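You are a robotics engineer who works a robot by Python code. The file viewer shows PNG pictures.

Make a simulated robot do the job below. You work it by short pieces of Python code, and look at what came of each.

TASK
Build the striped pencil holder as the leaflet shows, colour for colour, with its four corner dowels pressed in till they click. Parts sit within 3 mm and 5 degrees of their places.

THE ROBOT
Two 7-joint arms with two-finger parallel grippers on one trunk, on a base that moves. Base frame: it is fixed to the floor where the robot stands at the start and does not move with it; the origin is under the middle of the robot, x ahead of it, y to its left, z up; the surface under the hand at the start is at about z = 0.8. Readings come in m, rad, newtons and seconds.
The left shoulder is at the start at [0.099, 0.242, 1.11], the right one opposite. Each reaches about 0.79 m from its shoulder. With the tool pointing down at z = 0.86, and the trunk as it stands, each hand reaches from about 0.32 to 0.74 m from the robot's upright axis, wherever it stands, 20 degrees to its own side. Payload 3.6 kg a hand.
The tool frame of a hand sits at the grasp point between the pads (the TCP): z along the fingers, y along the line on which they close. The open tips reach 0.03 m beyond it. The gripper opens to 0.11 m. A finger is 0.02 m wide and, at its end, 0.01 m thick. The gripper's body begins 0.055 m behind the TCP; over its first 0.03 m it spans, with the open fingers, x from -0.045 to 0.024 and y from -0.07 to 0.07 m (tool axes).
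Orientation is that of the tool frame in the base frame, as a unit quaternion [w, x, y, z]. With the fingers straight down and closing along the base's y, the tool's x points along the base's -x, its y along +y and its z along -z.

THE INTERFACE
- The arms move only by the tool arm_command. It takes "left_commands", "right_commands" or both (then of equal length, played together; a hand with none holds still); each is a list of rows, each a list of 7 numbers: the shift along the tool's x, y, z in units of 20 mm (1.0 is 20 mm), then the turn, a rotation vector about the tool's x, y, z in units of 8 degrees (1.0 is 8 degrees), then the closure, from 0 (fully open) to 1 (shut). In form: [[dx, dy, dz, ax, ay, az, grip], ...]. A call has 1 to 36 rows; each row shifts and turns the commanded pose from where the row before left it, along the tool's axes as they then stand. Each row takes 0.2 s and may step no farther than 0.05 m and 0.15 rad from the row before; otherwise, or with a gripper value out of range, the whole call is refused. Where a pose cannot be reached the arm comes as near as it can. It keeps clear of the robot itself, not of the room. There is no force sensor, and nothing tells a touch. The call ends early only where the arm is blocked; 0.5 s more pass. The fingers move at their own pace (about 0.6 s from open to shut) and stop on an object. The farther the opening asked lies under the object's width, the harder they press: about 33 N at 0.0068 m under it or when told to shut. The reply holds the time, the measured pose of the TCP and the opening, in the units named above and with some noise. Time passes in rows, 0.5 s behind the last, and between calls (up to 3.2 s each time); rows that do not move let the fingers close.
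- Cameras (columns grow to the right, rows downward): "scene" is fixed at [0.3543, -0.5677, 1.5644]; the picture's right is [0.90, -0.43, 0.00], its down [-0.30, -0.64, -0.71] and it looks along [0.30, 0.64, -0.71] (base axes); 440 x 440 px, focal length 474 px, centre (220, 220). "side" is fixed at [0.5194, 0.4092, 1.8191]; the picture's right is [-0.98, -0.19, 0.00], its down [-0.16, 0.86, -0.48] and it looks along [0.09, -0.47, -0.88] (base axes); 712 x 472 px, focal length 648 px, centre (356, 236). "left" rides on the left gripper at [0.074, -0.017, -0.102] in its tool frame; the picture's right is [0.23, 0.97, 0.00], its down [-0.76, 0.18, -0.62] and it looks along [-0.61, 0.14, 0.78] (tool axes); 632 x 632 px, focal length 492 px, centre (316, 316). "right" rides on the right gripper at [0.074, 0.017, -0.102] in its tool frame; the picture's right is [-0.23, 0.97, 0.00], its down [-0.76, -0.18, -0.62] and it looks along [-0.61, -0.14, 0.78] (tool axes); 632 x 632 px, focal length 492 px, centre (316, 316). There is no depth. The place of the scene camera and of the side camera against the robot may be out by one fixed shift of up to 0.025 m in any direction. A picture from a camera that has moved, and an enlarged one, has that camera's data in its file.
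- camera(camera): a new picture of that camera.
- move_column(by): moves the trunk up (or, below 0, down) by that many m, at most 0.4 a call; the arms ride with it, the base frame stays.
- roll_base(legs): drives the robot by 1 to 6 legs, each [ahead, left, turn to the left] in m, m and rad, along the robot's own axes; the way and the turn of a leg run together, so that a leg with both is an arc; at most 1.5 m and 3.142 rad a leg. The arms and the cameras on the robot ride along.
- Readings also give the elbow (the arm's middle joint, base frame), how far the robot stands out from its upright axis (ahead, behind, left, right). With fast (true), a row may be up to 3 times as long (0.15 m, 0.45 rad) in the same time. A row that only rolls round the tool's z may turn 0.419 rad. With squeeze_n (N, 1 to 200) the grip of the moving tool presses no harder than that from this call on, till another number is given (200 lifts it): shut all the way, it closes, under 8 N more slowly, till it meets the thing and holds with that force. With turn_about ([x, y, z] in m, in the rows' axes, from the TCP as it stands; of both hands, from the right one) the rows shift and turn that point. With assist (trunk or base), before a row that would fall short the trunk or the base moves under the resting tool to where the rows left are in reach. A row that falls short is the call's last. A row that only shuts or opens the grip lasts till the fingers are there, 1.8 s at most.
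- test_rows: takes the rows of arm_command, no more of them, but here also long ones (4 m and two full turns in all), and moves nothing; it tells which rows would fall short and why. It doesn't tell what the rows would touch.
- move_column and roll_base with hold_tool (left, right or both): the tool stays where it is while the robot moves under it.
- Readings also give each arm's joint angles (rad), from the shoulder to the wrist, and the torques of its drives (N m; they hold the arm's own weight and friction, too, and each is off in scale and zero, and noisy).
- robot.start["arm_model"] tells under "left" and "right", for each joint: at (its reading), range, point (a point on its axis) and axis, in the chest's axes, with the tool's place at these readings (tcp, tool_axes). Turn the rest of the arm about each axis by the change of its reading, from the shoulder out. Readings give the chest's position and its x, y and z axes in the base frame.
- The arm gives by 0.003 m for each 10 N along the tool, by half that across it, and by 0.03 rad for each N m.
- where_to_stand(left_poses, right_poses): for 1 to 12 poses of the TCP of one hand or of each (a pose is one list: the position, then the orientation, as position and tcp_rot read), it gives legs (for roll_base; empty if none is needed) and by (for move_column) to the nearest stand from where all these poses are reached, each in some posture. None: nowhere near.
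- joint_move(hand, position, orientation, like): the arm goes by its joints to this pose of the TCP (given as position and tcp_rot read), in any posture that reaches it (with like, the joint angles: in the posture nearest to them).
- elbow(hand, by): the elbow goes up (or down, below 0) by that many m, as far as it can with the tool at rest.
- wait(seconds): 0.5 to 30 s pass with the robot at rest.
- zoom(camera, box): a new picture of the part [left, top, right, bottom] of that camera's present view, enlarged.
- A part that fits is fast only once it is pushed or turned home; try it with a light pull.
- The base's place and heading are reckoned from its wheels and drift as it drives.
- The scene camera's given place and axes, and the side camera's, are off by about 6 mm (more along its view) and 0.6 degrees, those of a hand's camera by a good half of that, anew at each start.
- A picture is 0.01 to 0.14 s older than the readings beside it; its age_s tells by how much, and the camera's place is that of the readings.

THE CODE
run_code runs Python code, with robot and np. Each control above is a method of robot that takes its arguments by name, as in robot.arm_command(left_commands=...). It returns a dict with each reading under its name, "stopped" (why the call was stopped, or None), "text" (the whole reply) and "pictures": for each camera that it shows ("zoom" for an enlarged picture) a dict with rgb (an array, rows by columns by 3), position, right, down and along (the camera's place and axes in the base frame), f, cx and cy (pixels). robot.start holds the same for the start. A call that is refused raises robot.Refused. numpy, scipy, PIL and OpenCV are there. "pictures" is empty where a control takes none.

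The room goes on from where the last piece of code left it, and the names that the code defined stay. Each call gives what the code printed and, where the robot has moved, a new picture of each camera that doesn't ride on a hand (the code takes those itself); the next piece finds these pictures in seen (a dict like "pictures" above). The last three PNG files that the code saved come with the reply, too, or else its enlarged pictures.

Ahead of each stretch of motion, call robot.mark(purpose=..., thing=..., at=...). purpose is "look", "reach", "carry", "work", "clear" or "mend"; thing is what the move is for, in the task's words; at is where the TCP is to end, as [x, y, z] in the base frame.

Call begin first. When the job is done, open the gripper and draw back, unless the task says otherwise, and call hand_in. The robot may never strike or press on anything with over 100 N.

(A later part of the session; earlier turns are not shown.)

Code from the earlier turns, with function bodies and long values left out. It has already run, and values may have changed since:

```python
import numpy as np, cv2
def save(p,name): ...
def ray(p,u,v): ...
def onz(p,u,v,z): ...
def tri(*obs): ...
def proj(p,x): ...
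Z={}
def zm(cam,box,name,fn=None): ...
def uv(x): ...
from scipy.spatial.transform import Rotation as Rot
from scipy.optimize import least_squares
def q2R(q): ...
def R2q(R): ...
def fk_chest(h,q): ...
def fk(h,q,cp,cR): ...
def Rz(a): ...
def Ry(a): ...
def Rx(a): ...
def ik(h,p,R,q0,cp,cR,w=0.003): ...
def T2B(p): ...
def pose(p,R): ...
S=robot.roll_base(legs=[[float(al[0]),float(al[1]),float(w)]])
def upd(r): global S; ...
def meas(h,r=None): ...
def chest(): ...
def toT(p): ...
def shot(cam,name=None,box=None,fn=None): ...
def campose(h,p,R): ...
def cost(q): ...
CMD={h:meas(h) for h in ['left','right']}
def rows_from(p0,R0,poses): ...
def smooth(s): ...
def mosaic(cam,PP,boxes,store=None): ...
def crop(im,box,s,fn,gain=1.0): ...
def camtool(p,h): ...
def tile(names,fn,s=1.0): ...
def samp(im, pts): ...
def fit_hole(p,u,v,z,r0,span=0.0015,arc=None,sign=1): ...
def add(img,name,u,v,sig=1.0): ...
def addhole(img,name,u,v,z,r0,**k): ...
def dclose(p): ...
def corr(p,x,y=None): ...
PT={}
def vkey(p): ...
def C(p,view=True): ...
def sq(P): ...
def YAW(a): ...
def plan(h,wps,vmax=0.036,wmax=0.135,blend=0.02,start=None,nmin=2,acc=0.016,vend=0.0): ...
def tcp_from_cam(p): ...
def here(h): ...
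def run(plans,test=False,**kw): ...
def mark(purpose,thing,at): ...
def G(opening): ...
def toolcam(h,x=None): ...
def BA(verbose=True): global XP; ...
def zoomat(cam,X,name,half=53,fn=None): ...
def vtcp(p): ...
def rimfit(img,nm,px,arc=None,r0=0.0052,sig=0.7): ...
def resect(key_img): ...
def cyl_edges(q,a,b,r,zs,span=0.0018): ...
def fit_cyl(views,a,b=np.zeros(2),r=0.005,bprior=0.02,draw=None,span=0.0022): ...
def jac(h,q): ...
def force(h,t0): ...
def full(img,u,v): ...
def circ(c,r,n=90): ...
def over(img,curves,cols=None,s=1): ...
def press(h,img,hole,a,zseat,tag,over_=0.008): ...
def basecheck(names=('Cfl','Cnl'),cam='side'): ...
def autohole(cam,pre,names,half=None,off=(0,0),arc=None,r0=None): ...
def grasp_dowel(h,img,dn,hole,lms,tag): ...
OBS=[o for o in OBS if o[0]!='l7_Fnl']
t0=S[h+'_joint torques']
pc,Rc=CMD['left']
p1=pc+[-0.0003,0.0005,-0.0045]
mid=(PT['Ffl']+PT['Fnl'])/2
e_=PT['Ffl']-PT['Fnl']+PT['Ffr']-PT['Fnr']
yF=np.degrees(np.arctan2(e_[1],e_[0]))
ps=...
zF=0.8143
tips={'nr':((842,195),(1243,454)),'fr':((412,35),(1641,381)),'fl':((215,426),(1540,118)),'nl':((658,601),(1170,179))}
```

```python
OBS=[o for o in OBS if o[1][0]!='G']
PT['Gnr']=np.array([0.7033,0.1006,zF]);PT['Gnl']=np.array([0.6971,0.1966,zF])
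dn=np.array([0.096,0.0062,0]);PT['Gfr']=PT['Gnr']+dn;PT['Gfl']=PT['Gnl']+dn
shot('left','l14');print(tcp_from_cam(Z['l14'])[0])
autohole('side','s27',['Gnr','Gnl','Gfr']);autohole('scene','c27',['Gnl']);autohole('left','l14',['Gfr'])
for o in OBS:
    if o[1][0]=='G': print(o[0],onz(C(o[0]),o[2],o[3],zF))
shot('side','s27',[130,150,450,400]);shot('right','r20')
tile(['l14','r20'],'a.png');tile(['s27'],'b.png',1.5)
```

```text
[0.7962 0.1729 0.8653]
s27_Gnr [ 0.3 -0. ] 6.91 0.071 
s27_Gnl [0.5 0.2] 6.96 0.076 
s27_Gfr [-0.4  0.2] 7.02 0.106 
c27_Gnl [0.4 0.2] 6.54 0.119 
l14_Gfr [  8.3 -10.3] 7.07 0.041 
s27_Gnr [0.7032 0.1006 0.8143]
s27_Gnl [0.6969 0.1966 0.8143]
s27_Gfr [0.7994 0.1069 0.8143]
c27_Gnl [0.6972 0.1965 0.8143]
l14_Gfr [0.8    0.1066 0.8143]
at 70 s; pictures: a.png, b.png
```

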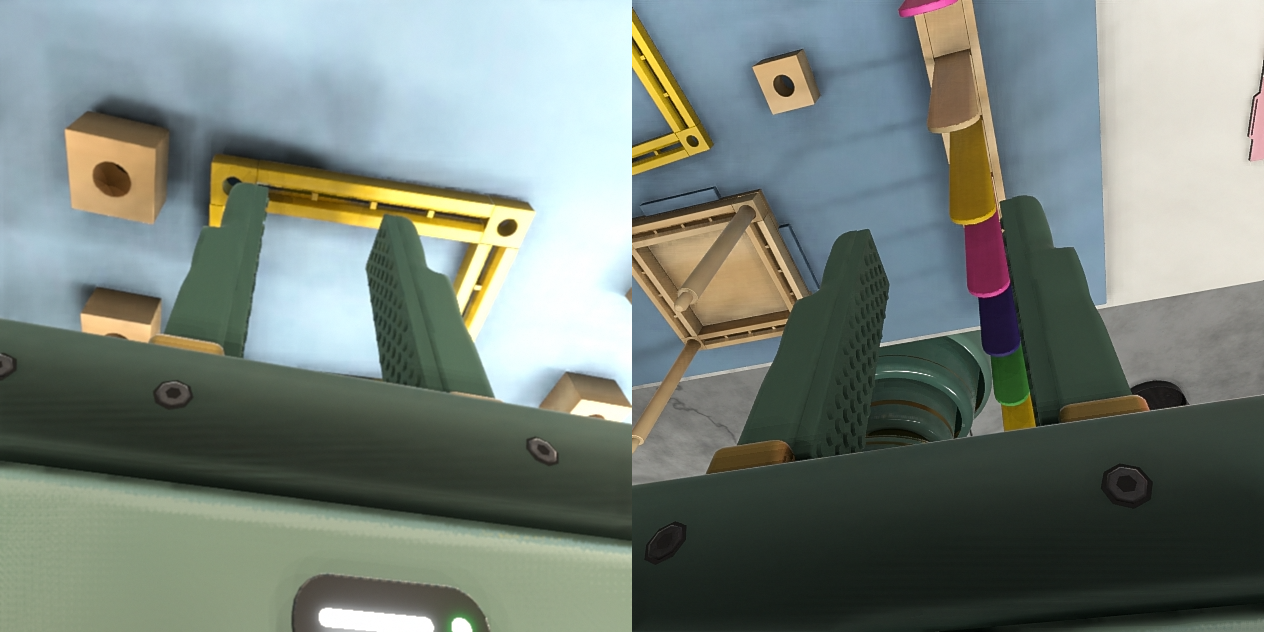

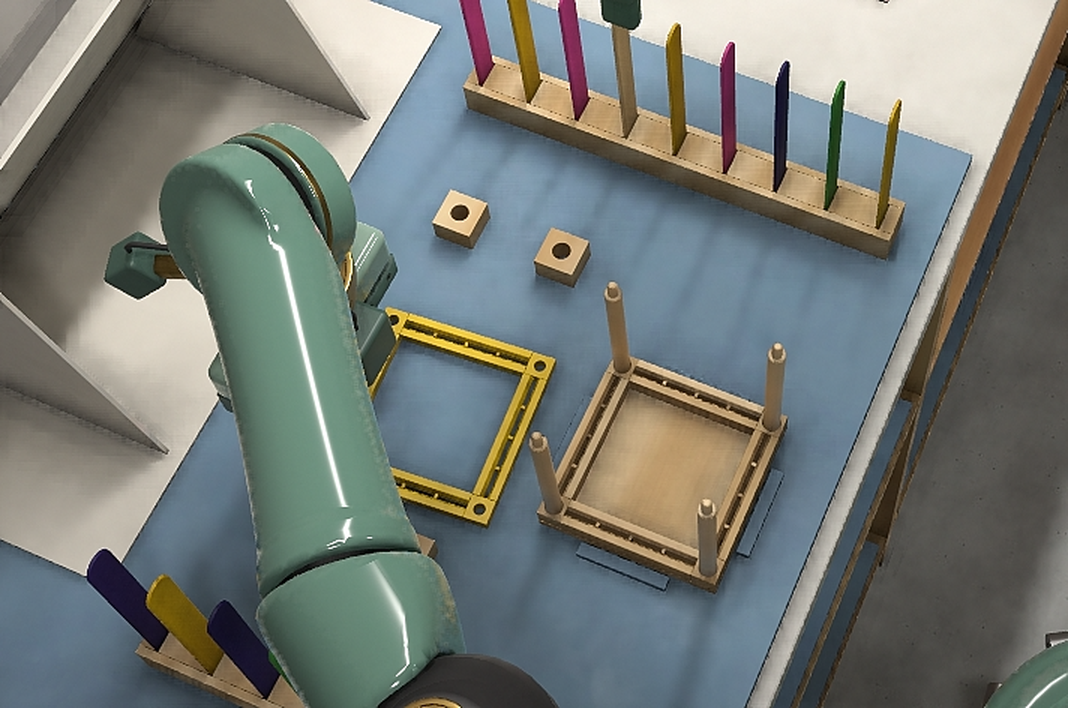

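```python
PT['Gnr']=np.array([0.7032,0.1006,zF]);PT['Gnl']=np.array([0.6970,0.1966,zF]);PT['Gfr']=np.array([0.7993,0.1068,zF]);PT['Gfl']=np.array([0.7931,0.2028,zF])
OBS=[o for o in OBS if o[1][0]!='G' or o[0][0]=='l']
# empty stands' holes as further landmarks
for k_ in ['fl','nl','fr','nr']: PT['S'+k_]=np.r_[PT['D'+k_][:2],0.8243]
autohole('left','l14',['Sfl'],r0=0.0058);resect('l14');print(vtcp('l14')[0])
yF=3.7;eu=np.array([np.cos(np.radians(yF)),np.sin(np.radians(yF)),0])
gp=(PT['Gfl']+PT['Gnl'])/2+0.009*eu
CMD['left']=vtcp('l14')
mark('reach','yellow frame',np.r_[gp[:2],0.838])
run({'left':plan('left',[(np.r_[gp[:2],0.866],YAW(180+yF),G(0.032),0.02),(np.r_[gp[:2],0.854],None,None,0.01)],blend=0.006)})
shot('left','l15',fn='a.png');autohole('left','l15',['Gfl','Gfr']);autohole('left','l15',['Sfl'],r0=0.0058);resect('l15')
pg,Rg=vtcp('l15');print(pg,Rg.T@(gp-pg),np.degrees(Rot.from_matrix(Rg@YAW(180+yF).T).as_rotvec()))
```

```text
l14_Sfl [5.8 3.7] 11.48 0.043 
resect [-0.32  0.05  0.09] [-0.041 -0.076  0.283] res [-0.2  1.6  0.2 -1.4]
[0.7959 0.1733 0.8653]
left t 71.7 n 5 at [0.7538 0.1996 0.8552] err mm [-0.23 -0.71  1.17] deg [-0.21 -0.03  0.41] open 0.0318 q [1.574, 0.243, -1.44, 1.285, -2.417, 1.927, 0.475]
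l15_Gfl [-32.4 -19.4] 7.06 0.24 REJ
l15_Gfr [28.  12.5] 5.99 0.254 REJ
l15_Sfl [17.3 20.1] 11.38 0.036 
resect [-0.6  -0.57 -0.42] [ 0.011 -0.01  -0.003] res [-0. -0.]
[0.7543 0.2004 0.8551] [-0.0003 -0.0001  0.0408] [-0.2026 -0.033   0.4086]
at 72 s; pictures: scene, side, a.png
```

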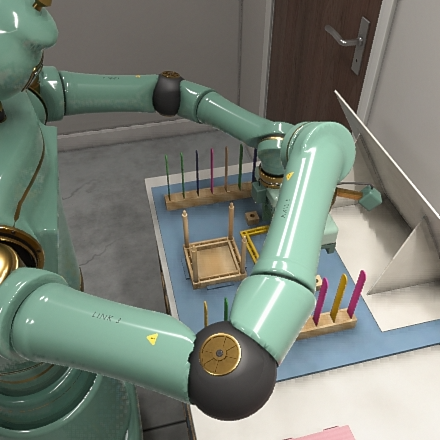

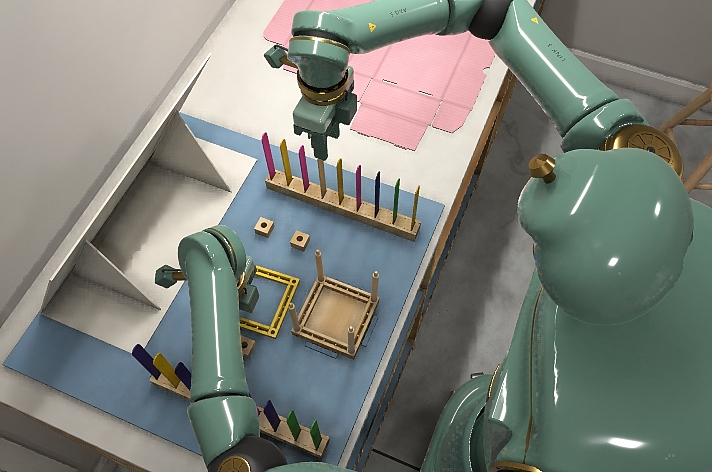

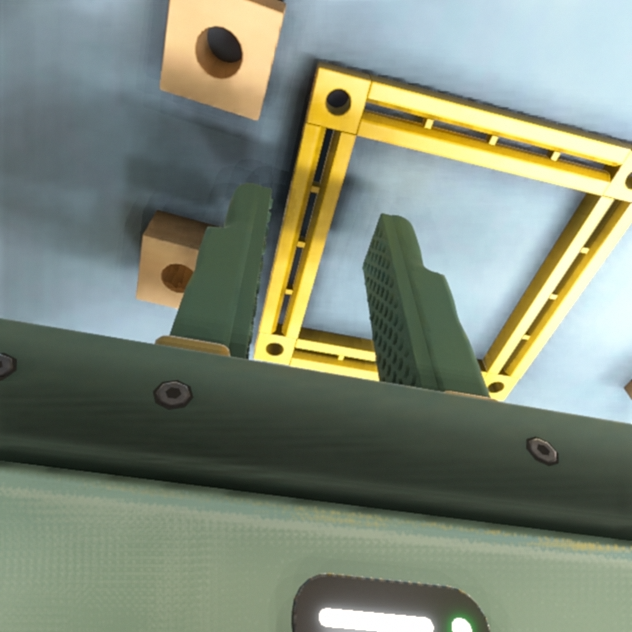

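```python
print([ (k_,proj(C('l15'),PT['G'+k_]).round(1)) for k_ in('fl','nl','nr','fr')])
shot('left','l16')
for k_,px in dict(fl=(338,102),nl=(275,349),nr=(496,387)).items(): PT['G'+k_]=onz(C('l15'),*px,zF)
OBS=[o for o in OBS if o[1][0]!='G']
autohole('side','s28',['Gnr','Gnl']);autohole('scene','c28',['Gnl']);autohole('left','l16',['Gfl','Gnl','Gnr'])
for o in OBS:
    if o[1][0]=='G': print(o[0],onz(C(o[0]),o[2],o[3],zF))
print(vkey(Z['l16'])==vkey(Z['l15']))
tile(['l16','l16_Gfl'],'a.png')
```

```text
[('fl', array([354.7,  87.1])), ('nl', array([284.3, 342.3])), ('nr', array([507.6, 382.1])), ('fr', array([658.1, 167.7]))]
s28_Gnr [ 3.3 -0.7] 6.92 0.064 
s28_Gnl [1.4 0.6] 7.0 0.07 
c28_Gnl [-1.5  0.3] 6.67 0.094 
l16_Gfl [3.2 3.3] 7.15 0.045 
l16_Gnl [-1.3  1.5] 7.06 0.041 
l16_Gnr [-0.3  1.4] 6.88 0.043 
s28_Gnr [0.6983 0.1032 0.8143]
s28_Gnl [0.692  0.1992 0.8143]
c28_Gnl [0.6919 0.1992 0.8143]
l16_Gfl [0.788  0.2057 0.8143]
l16_Gnl [0.6923 0.1992 0.8143]
l16_Gnr [0.699  0.1037 0.8143]
True
at 72 s; pictures: a.png
```

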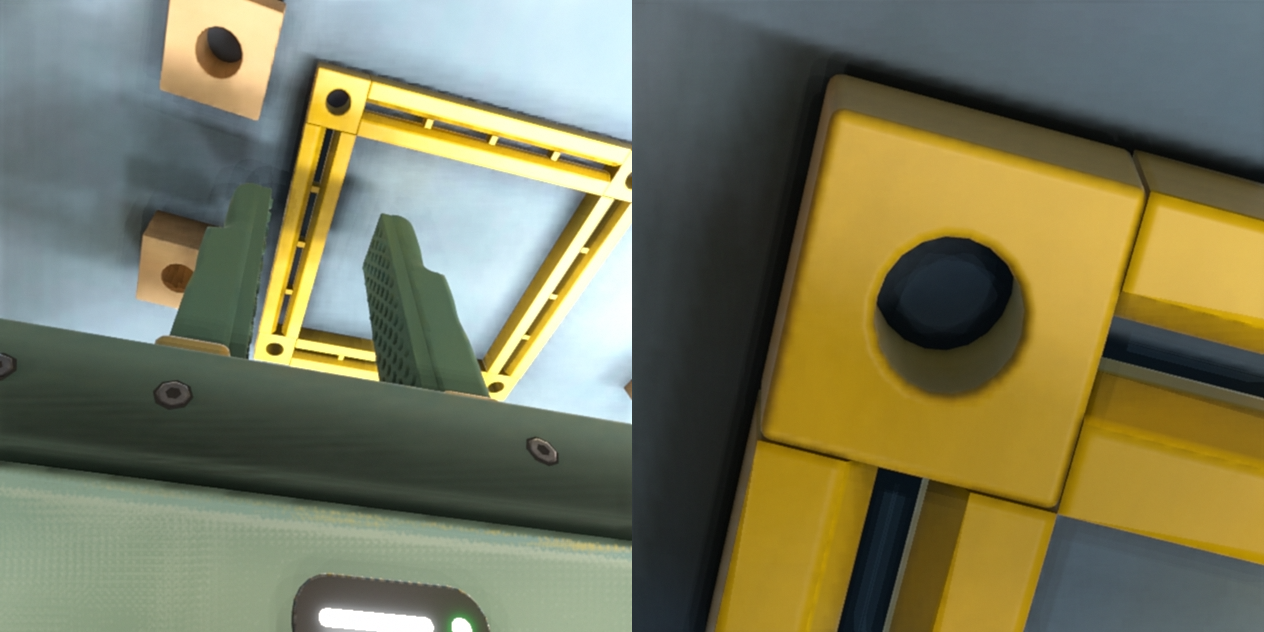

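```python
PT['Gnr']=np.array([0.6983,0.1032,zF]);PT['Gnl']=np.array([0.6920,0.1992,zF]);PT['Gfl']=np.array([0.7880,0.2055,zF]);PT['Gfr']=np.array([0.7943,0.1095,zF])
resect('l16');pg,Rg=vtcp('l16');print(pg)
yF=3.75;eu=np.array([np.cos(np.radians(yF)),np.sin(np.radians(yF)),0])
gp=(PT['Gfl']+PT['Gnl'])/2+0.012*eu
CMD['left']=(pg,Rg)
run({'left':plan('left',[(np.r_[gp[:2],0.849],YAW(180+yF),G(0.030),0.008),(np.r_[gp[:2],0.838],None,G(0.028),0.006)],blend=0.003)})
shot('left','l17',fn='a.png');autohole('left','l17',['Gfl']);autohole('left','l17',['Sfl'],r0=0.0058);resect('l17')
pg,Rg=vtcp('l17');print(pg,Rg.T@(gp-pg),np.degrees(Rot.from_matrix(Rg@YAW(180+yF).T).as_rotvec()))
```

```text
resect [-0.59 -0.22 -0.92] [ 0.037 -0.009  0.106] res [-1.1  1.1  1.5 -1.4  0.5 -1.  -1.   1.2]
[0.7544 0.2004 0.8557]
left t 73.2 n 4 at [0.7505 0.2038 0.84  ] err mm [-1.47  0.71  2.02] deg [ 0.03  0.   -0.12] open 0.0283 q [1.545, 0.251, -1.449, 1.292, -2.428, 1.897, 0.48]
l17_Gfl [-7.6 37.6] 7.21 0.059 
l17_Sfl [-6.8 43.2] 11.51 0.04 
resect [ 0.28 -1.41 -0.22] [ 0.028  0.012 -0.014] res [ 0.  -0.3 -0.   0.2]
[0.7518 0.2039 0.8393] [0.0001 0.0008 0.025 ] [ 0.039  -0.0253 -0.1026]
at 73 s; pictures: scene, side, a.png
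```

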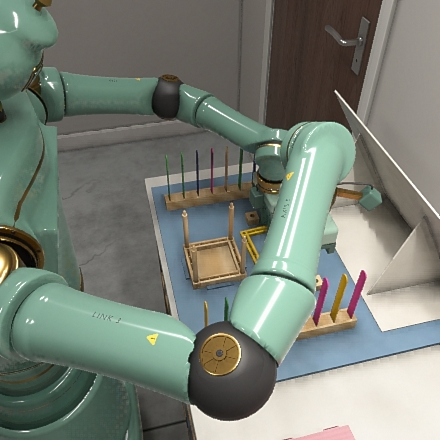

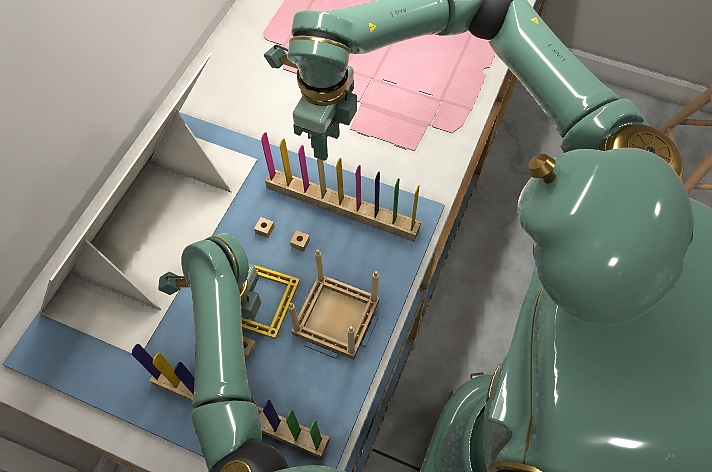

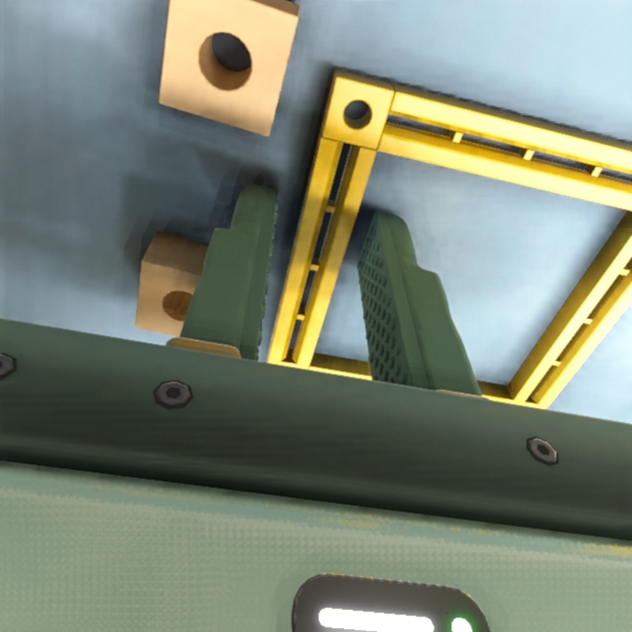

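```python
CMD['left']=(pg,Rg)
p1=pg+[0,-0.0006,-0.002]
run({'left':[(p1,Rg,G(0.026)),(p1,Rg,1.0)]})
OBS=[o for o in OBS if o[1][0]!='G']
shot('left','l18');autohole('left','l18',['Sfl'],r0=0.0058)
autohole('side','s29',['Gnr','Gnl']);autohole('scene','c29',['Gnl']);autohole('left','l18',['Gfl'])
gn={}
for o in OBS:
    if o[1][0]=='G' and o[0][0]=='s': gn[o[1]]=onz(C(o[0]),o[2],o[3],zF)
print(gn)
ev=gn['Gnl']-gn['Gnr'];ev/=np.linalg.norm(ev);eu=np.array([ev[1],-ev[0],0]);m_=(gn['Gnl']+gn['Gnr'])/2
PT['Gnl']=m_+ev*0.0481;PT['Gnr']=m_-ev*0.0481;PT['Gfl']=PT['Gnl']+eu*0.0962;PT['Gfr']=PT['Gnr']+eu*0.0962
resect('l18');pg,Rg=vtcp('l18');print(pg,np.degrees(np.arctan2(eu[1],eu[0])))
KS=['nr','fr','fl','nl']
INH=np.array([Rg.T@(PT['G'+k_]-pg) for k_ in KS]);print(INH)
Tt=np.array([PT['U'+k_] for k_ in KS]);Tt[:,2]=0.9292
def kabsch(A,B):
    ca,cb=A.mean(0),B.mean(0);R,_=Rot.align_vectors(B-cb,A-ca);R=R.as_matrix();return cb-R@ca,R
pt,Rt=kabsch(INH,Tt+[0,0,0.008+0.006]);print(pt,np.degrees(Rot.from_matrix(Rt@YAW(180).T).as_rotvec()))
CMD['left']=(pg,Rg)
mark('carry','yellow frame',pt-[0,0,0.016])
ps=plan('left',[(pg+[0,0,0.012],None,1,0.008),(np.r_[pg[:2],pt[2]+0.016],None,1,0.03),(pt+[0,0,0.016],Rt,1,0.03),(pt,None,1,0.01)],blend=0.012)
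run({'left':ps})
shot('left','l19',fn='a.png')
zoomat('scene',Tt.mean(0),'c30',42);zoomat('side',Tt.mean(0),'s30',48);tile(['s30','c30'],'b.png',1.5)
```

```text
left t 73.9 n 2 at [0.7508 0.2039 0.8399] err mm [-1.02  0.54  2.6 ] deg [-0.02  0.05 -0.01] open 0.0137 q [1.545, 0.25, -1.449, 1.286, -2.426, 1.897, 0.478]
l18_Sfl [-7.9 42.4] 11.51 0.044 
s29_Gnr [-1.1  1.4] 6.91 0.071 
s29_Gnl [-1.   1.8] 6.96 0.059 
c29_Gnl [-0.7 -1.9] 6.65 0.1 
l18_Gfl [-23.9  36.2] 7.23 0.05 
{'Gnr': array([0.6984, 0.1037, 0.8143]), 'Gnl': array([0.692 , 0.1998, 0.8143])}
resect [ 0.33 -1.31 -0.31] [ 0.083  0.088 -0.135] res [-0.7  1.9  0.9 -2.3]
[0.7523 0.2038 0.8392] 3.785974931885975
[[-0.0604  0.0963  0.0247]
 [ 0.0358  0.0963  0.0248]
 [ 0.0358  0.0001  0.0249]
 [-0.0604  0.0001  0.0248]]
[0.6201 0.1814 0.9681] [ 0.0524 -0.0523 -0.273 ]
left t 77.0 n 14 at [0.6199 0.1816 0.9626] err mm [-0.26  0.15 -5.51] deg [ 0.19 -0.17 -0.03] open 0.0137 q [1.733, 0.337, -1.37, 1.88, -2.351, 2.204, 0.752]
at 77 s; pictures: scene, side, a.png, b.png
```

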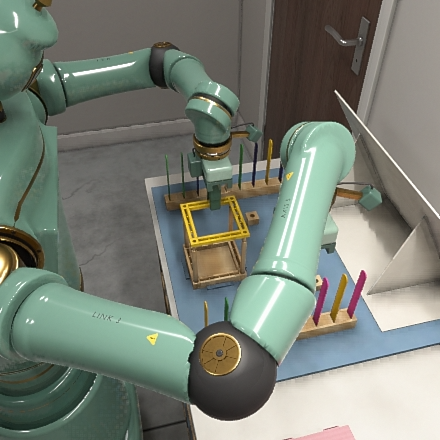

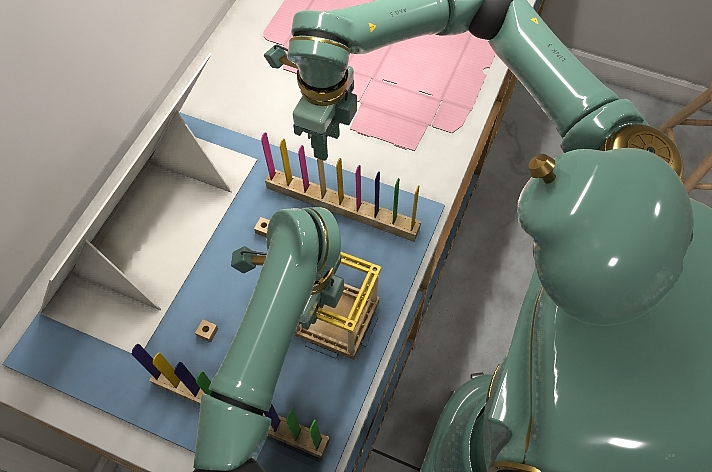

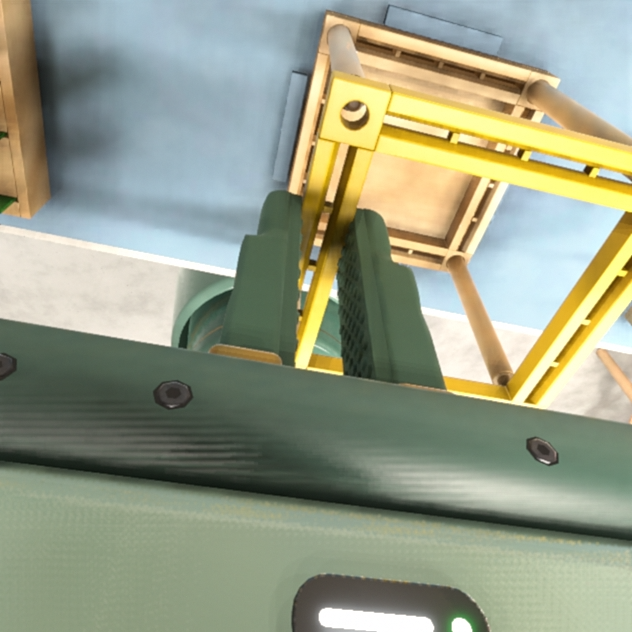

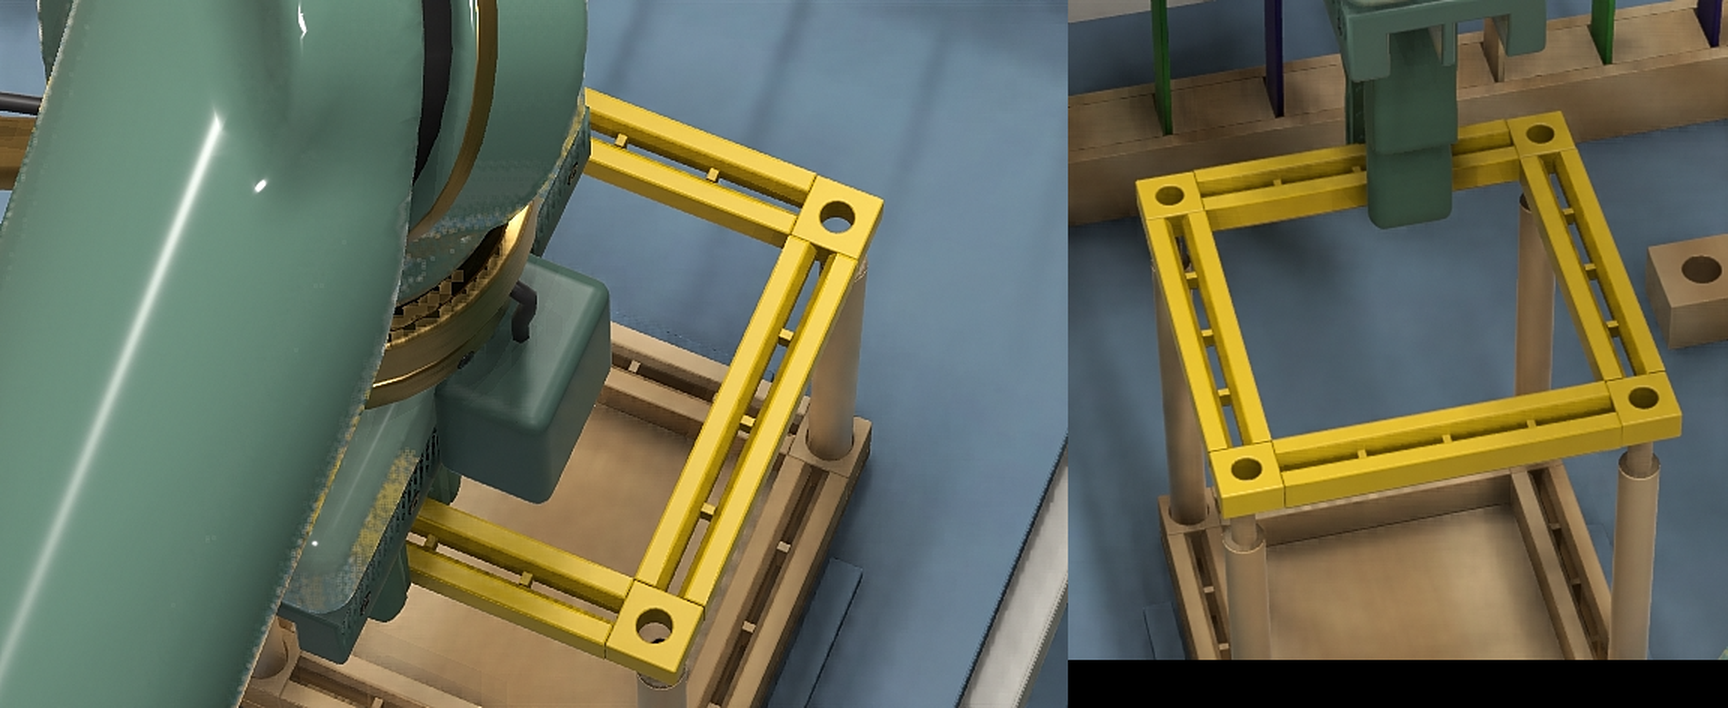

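```python
SQ=np.array([[-1,-1,0],[1,-1,0],[1,1,0],[-1,1,0]])*0.0481
def frame_pose(obs,z0):
    O=[]
    for img,k_,u,v in obs:
        q=C(img);px,r,e=fit_hole(q,u,v,z0,0.0034,span=0.0012);O.append((q,KS.index(k_),px));print(img,k_,px.round(1),round(r*2000,2),round(e,3))
    def pts(x): return x[:3]+SQ@Rot.from_rotvec(x[3:]).as_matrix().T
    s=least_squares(lambda x:np.concatenate([proj(q,pts(x)[i])-px for q,i,px in O]+[x[3:5]/0.05]),np.r_[0.6076,0.1333,z0,0,0,0],x_scale=1e-3)
    print('res',s.fun.round(1),'rot',np.degrees(s.x[3:]).round(2));return pts(s.x)
Fp=frame_pose([('s30','nr',836/1.5,217/1.5),('s30','nl',654/1.5,625/1.5),('c30','nl',1169/1.5-712,195/1.5),('c30','fl',1540/1.5-712,133/1.5),('c30','fr',1643/1.5-712,397/1.5),('c30','nr',1246/1.5-712,469/1.5)],0.938)
print(Fp);print((Fp-Tt)*1e3)
print(here('left')[0],S['chest position'])
zoomat('left',Fp[2],'l19_fl');tile([over('l19_fl',[circ(Fp[2],0.0035),circ(Tt[2],0.0018)])],'a.png')
```

```text
s30 nr [558.2 145. ] 6.99 0.102
s30 nl [436.3 417.6] 7.03 0.089
c30 nl [ 67.9 130.5] 6.64 0.103
c30 fl [314.9  89.3] 6.58 0.118
c30 fr [383.6 265.3] 6.57 0.105
c30 nr [119.1 312.9] 6.67 0.101
res [-0.2 -0.1 -0.  -0.   0.1  0.  -0.1  0.  -0.1 -0.  -0.1  0.   0.1 -0.1] rot [ 0.25 -0.16 -0.19]
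[[0.5601 0.0861 0.9405]
 [0.6563 0.0858 0.9408]
 [0.6566 0.1819 0.9412]
 [0.5604 0.1823 0.9409]]
[[ 1.5348  0.8722 11.3158]
 [ 0.3882  0.5321 11.5763]
 [ 0.1531  0.6627 11.9941]
 [ 0.8561  0.6086 11.7337]]
[0.6199 0.1816 0.9626] [0.2827, 0.0881, 1.1153]
at 77 s; pictures: a.png
```

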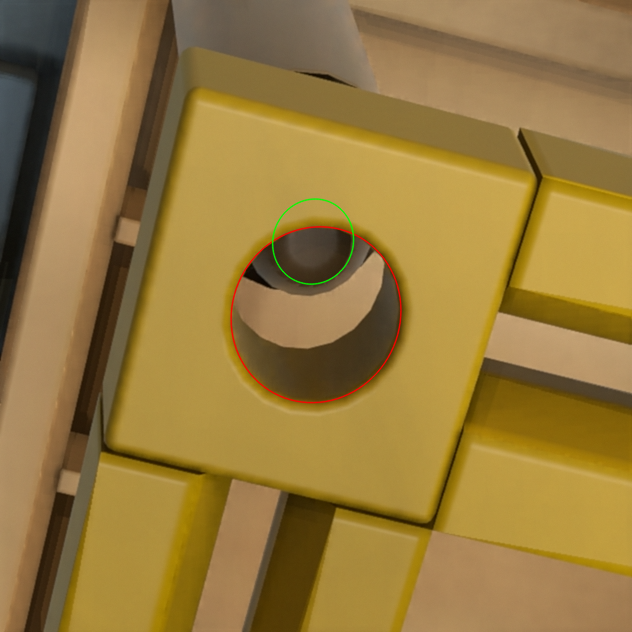

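```python
pc,Rc=CMD['left'];t0=S['left_joint torques']
p1=pc+[-0.0007,-0.0007,0]
ps=plan('left',[(p1-[0,0,0.002],None,1,0.003),(p1-[0,0,0.0142],None,1,0.0035)],blend=0.001)
run({'left':ps});print(force('left',t0))
shot('left','l20')
zoomat('scene',Tt.mean(0),'c31',42);zoomat('side',Tt.mean(0),'s31',48);tile(['s31','c31'],'b.png',1.5)
zoomat('left',Tt[2],'l20_fl');tile(['l20','l20_fl'],'a.png')
ob=[]
for img,ks in[('s31',['nr','nl']),('c31',KS)]:
    for k_ in ks: ob.append((img,k_,*proj(C(img),np.r_[Tt[KS.index(k_)][:2],0.9272])))
Fp=frame_pose(ob,0.9272);print(Fp)
```

```text
left t 78.4 n 5 at [0.6182 0.1787 0.9506] err mm [-1.29 -2.01 -3.25] deg [-0.03 -0.1  -0.09] open 0.0137 q [1.705, 0.339, -1.379, 1.887, -2.367, 2.182, 0.766]
[-0.4298 -0.846  -2.0782]
s31 nr [562.6 162.5] 7.08 0.079
s31 nl [442.1 433.5] 7.01 0.063
c31 nr [117.2 342.1] 7.13 0.1
c31 fr [379.6 295.2] 7.25 0.125
c31 fl [311.6 119.4] 7.13 0.12
c31 nl [ 66.8 160.2] 7.2 0.132
res [-0.3  0.2  0.1 -0.3 -0.  -0.  -0.4 -0.2 -0.   0.1  0.1  0.1 -0.   0. ] rot [-0.04  0.02 -0.21]
[[0.5587 0.085  0.9268]
 [0.6549 0.0847 0.9268]
 [0.6553 0.1809 0.9267]
 [0.5591 0.1812 0.9267]]
at 78 s; pictures: scene, side, b.png, a.png
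```

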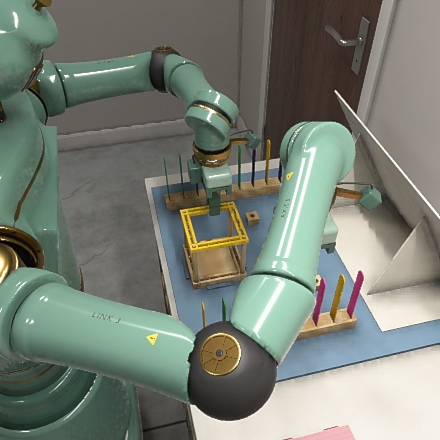

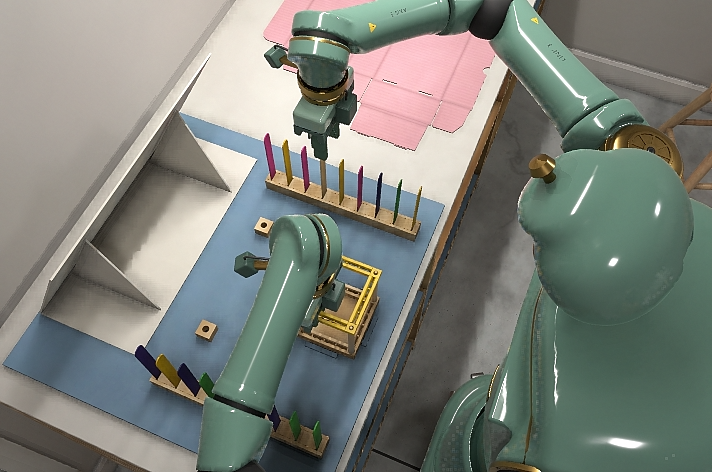

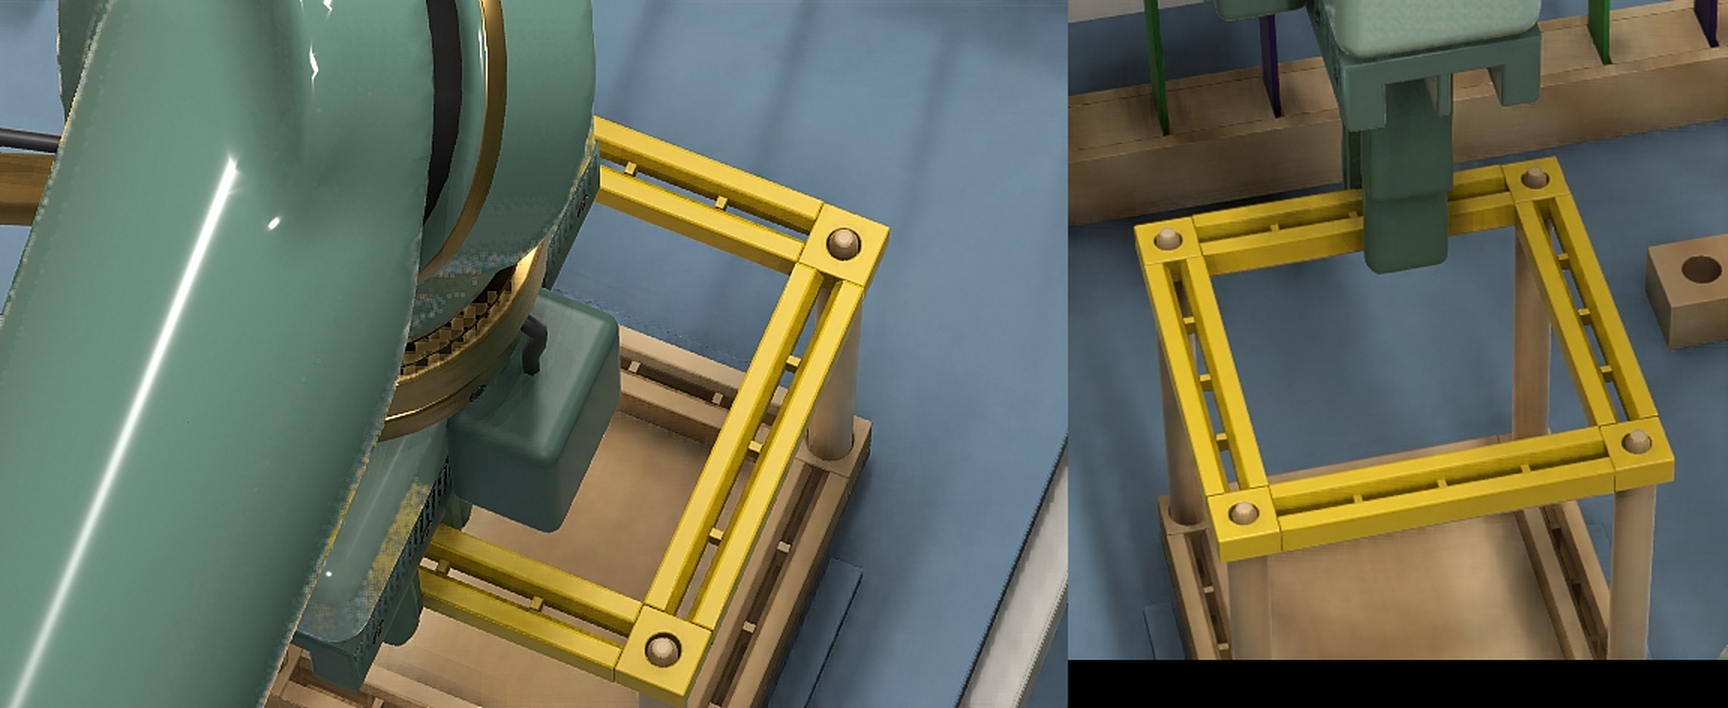

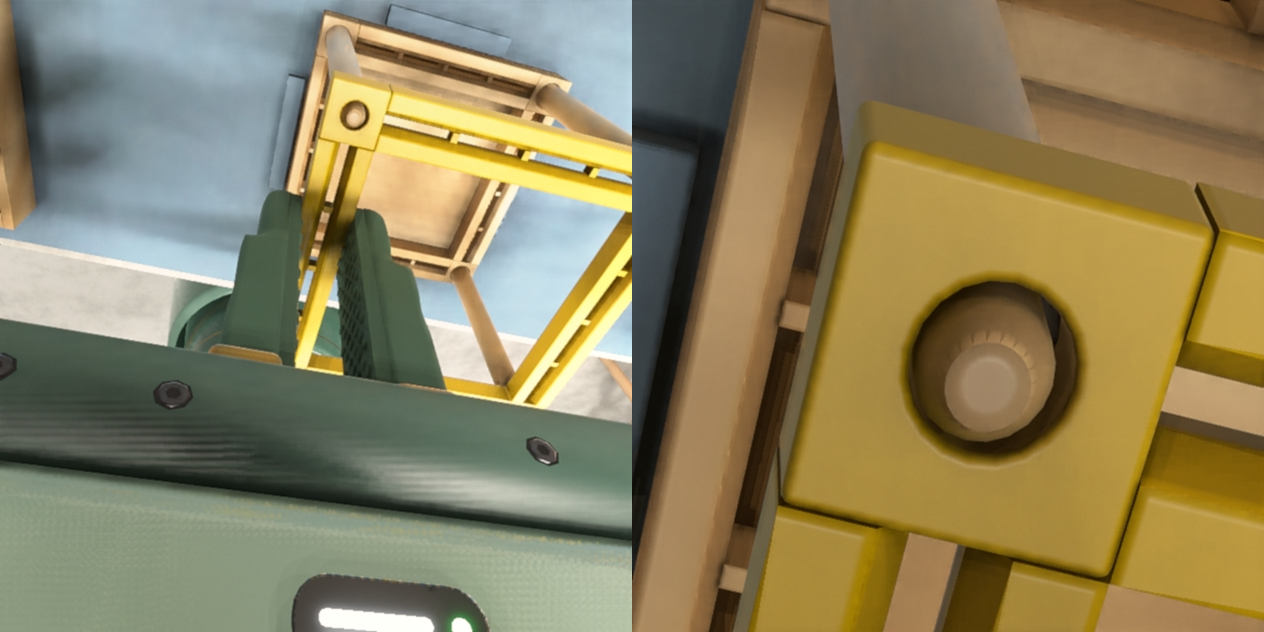

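```python
shot('side','sR',[250,120,440,250]);shot('side','sL',[125,335,335,465])
tile(['rackR0','sR'],'a.png');tile(['rackL0','sL'],'b.png')
shot('right','r21');tile(['r20','r21'],'c.png')
```

```text
at 78 s; pictures: a.png, b.png, c.png
```

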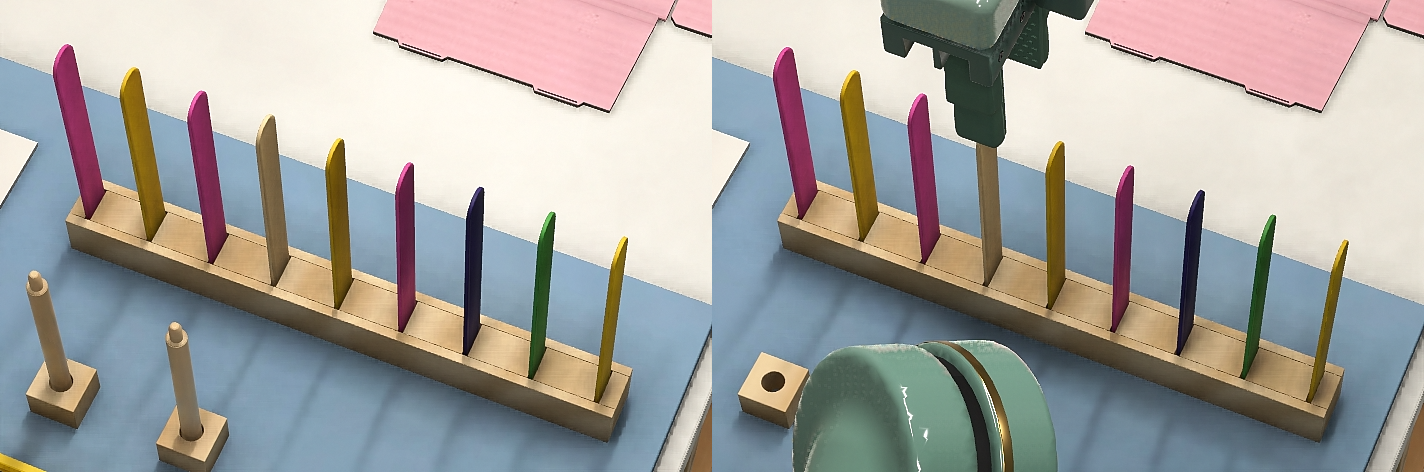

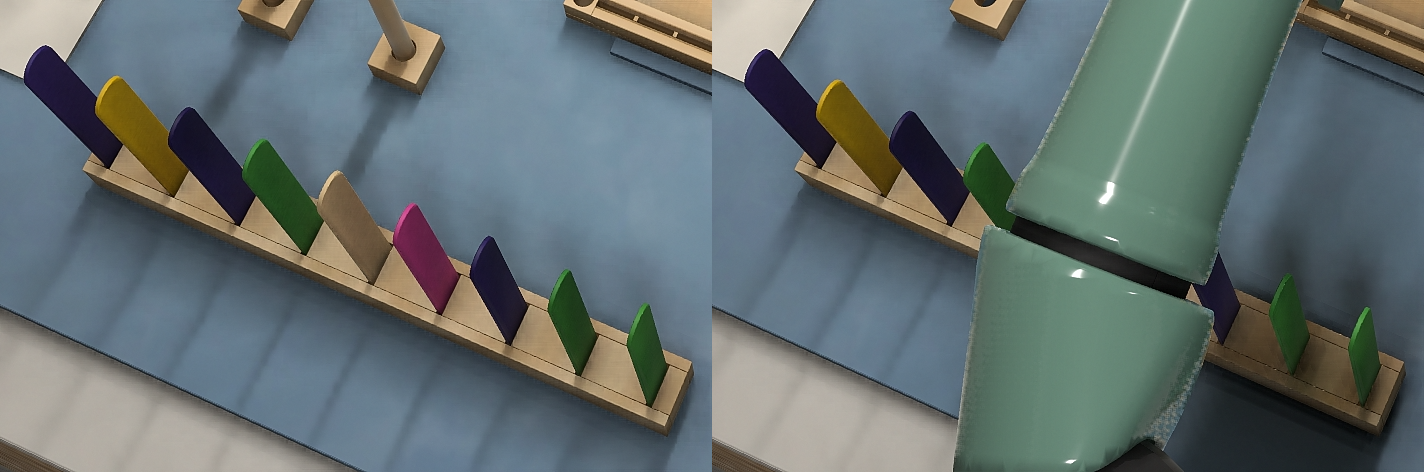

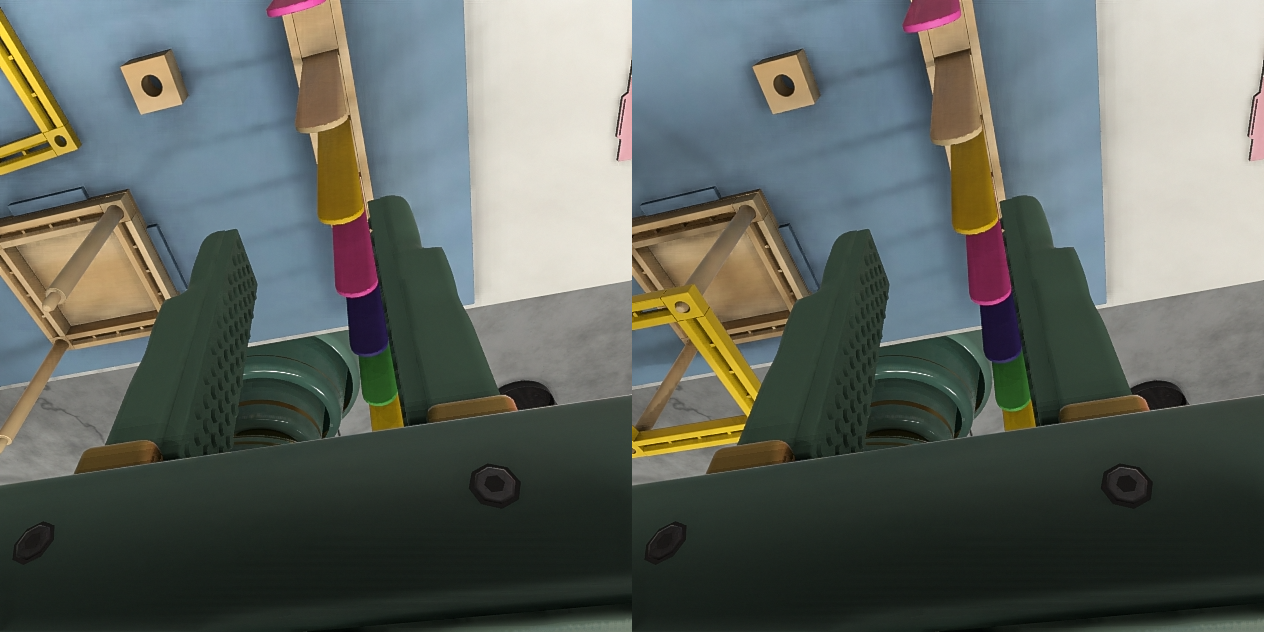

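```python
for nm in ['rackR0','rackL0','base0','frame0','dowL0']:
    if 'cam' not in Z[nm]: Z[nm]=dict(toT(Z[nm]),cam='side')
# right rack tops (before the lean): side rackR0, scene sc_rackR1/2
sR=[(624,238),(551,213),(480,188),(408,164),(338,139),(269,116),(201,92),(133,68),(66,45)]
cR_=[('sc_rackR1',66,138),('sc_rackR1',158,120),('sc_rackR1',247,102),('sc_rackR1',335,85),('sc_rackR2',66,121),('sc_rackR2',144,106),('sc_rackR2',219,90),('sc_rackR2',295,75),('sc_rackR2',370,60)]
for a_,b_ in zip(sR,cR_): print(tri((C('rackR0'),*a_),(C(b_[0]),*b_[1:])))
for z_ in [0.8243]:
    print('R corners',[onz(C('rackR0'),*p,z_) for p in[(632,371),(609,413),(66,220),(92,177)]])
    print('L corners',[onz(C('rackL0'),*p,z_) for p in[(693,363),(668,424),(83,167)]])
print(tri((C('rackR0'),609,413),(C('sc_rackR1'),39,306)),tri((C('rackR0'),632,371),(C('sc_rackR1'),53,362)))
print(tri((C('rackL0'),693,363),(C('c16_rackL1'),62,372)),tri((C('rackL0'),668,424),(C('c16_rackL1'),52,328)))
shot('right','r21_top',[290,90,396,196]);shot('side','sL2',[125,335,215,413])
tile(['r21_top','sL2'],'a.png')
```

```text
(array([ 0.5466, -0.0658,  0.9634]), [0.0002, 0.0002])
(array([ 0.5805, -0.066 ,  0.9632]), [0.0002, 0.0002])
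(array([ 0.6139, -0.0662,  0.9634]), [0.0001, 0.0001])
(array([ 0.6477, -0.0662,  0.9629]), [0.0003, 0.0003])
(array([ 0.6819, -0.0666,  0.9632]), [0.0, 0.0])
(array([ 0.7155, -0.0667,  0.9627]), [0.0, 0.0])
(array([ 0.7486, -0.0667,  0.9632]), [0.0003, 0.0003])
(array([ 0.7824, -0.067 ,  0.9633]), [0.0005, 0.0005])
(array([ 0.8162, -0.067 ,  0.9633]), [0.0005, 0.0005])
R corners [array([ 0.5362, -0.0837,  0.8243]), array([ 0.5386, -0.0574,  0.8243]), array([ 0.831 , -0.0573,  0.8243]), array([ 0.8304, -0.086 ,  0.8243])]
L corners [array([0.5379, 0.3194, 0.8243]), array([0.5376, 0.3473, 0.8243]), array([0.8338, 0.3461, 0.8243])]
(array([ 0.5365, -0.0521,  0.8341]), [0.001, 0.001]) (array([ 0.5353, -0.0781,  0.8341]), [0.0002, 0.0002])
(array([0.5373, 0.3208, 0.833 ]), [0.0004, 0.0004]) (array([0.5373, 0.3487, 0.8339]), [0.0008, 0.0008])
at 78 s; pictures: a.png
```

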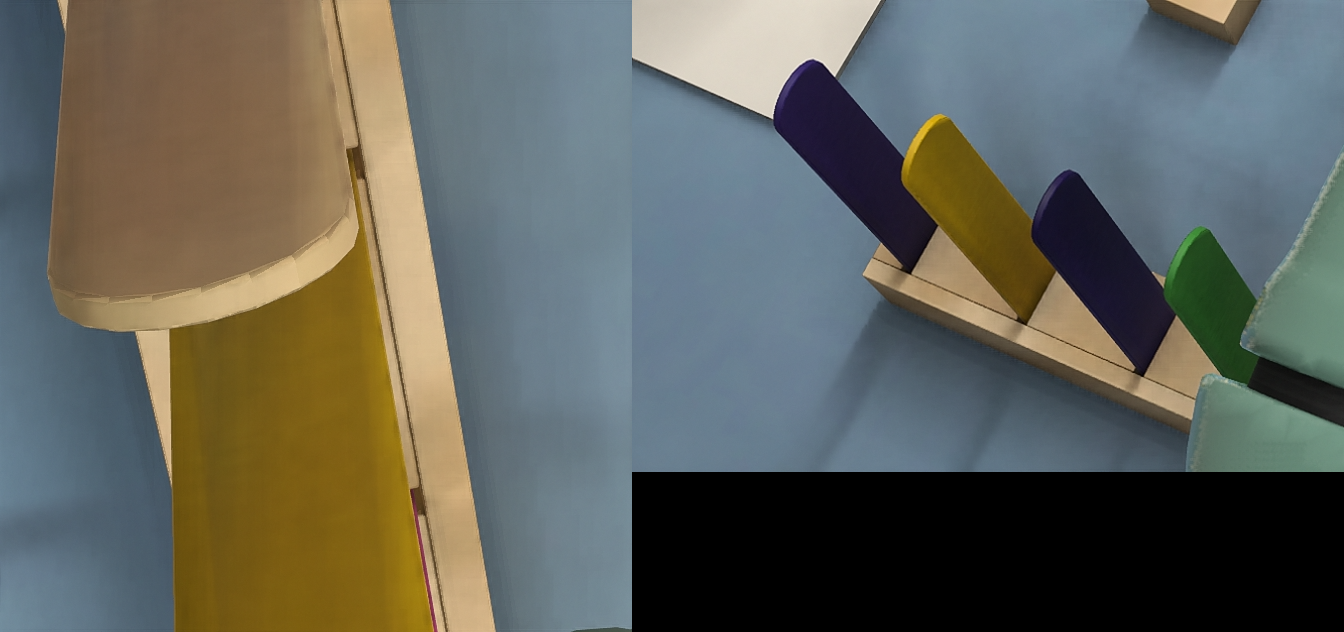

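```python
pc,Rc=CMD['left']
mark('clear','yellow frame',pc+[0,0,0.05])
run({'left':[(pc,Rc,G(0.030))]})
CMD['left']=(np.array([0.6187,0.1805,0.9517]),Rc)
tg=np.array([0.648,0.334,1.012])
mark('reach','pink stick',np.r_[tg[:2],0.974])
ps=plan('left',[([0.619,0.181,1.02],None,G(0.03),0.02),([0.64,0.29,1.035],YAW(255),G(0.024)),(tg,YAW(270),G(0.022),0.025)],blend=0.025)
run({'left':ps})
shot('left','l21',fn='a.png')
zoomat('scene',Tt.mean(0)-[0,0,0.04],'c32',50);zoomat('side',Tt.mean(0)-[0,0,0.04],'s32',55);tile(['s32','c32'],'b.png',1.5)
```

```text
left t 79.3 n 1 at [0.6193 0.1805 0.9481] err mm [-0.13 -0.27 -5.79] deg [ 0.01 -0.02 -0.06] open 0.03 q [1.703, 0.34, -1.381, 1.887, -2.367, 2.18, 0.768]
left t 83.1 n 17 at [0.649  0.3359 1.01  ] err mm [ 1.01  1.89 -1.96] deg [-0.03 -0.05  0.27] open 0.023 q [1.749, 0.754, -1.223, 1.946, -2.391, 2.398, 1.866]
at 83 s; pictures: scene, side, a.png, b.png
```

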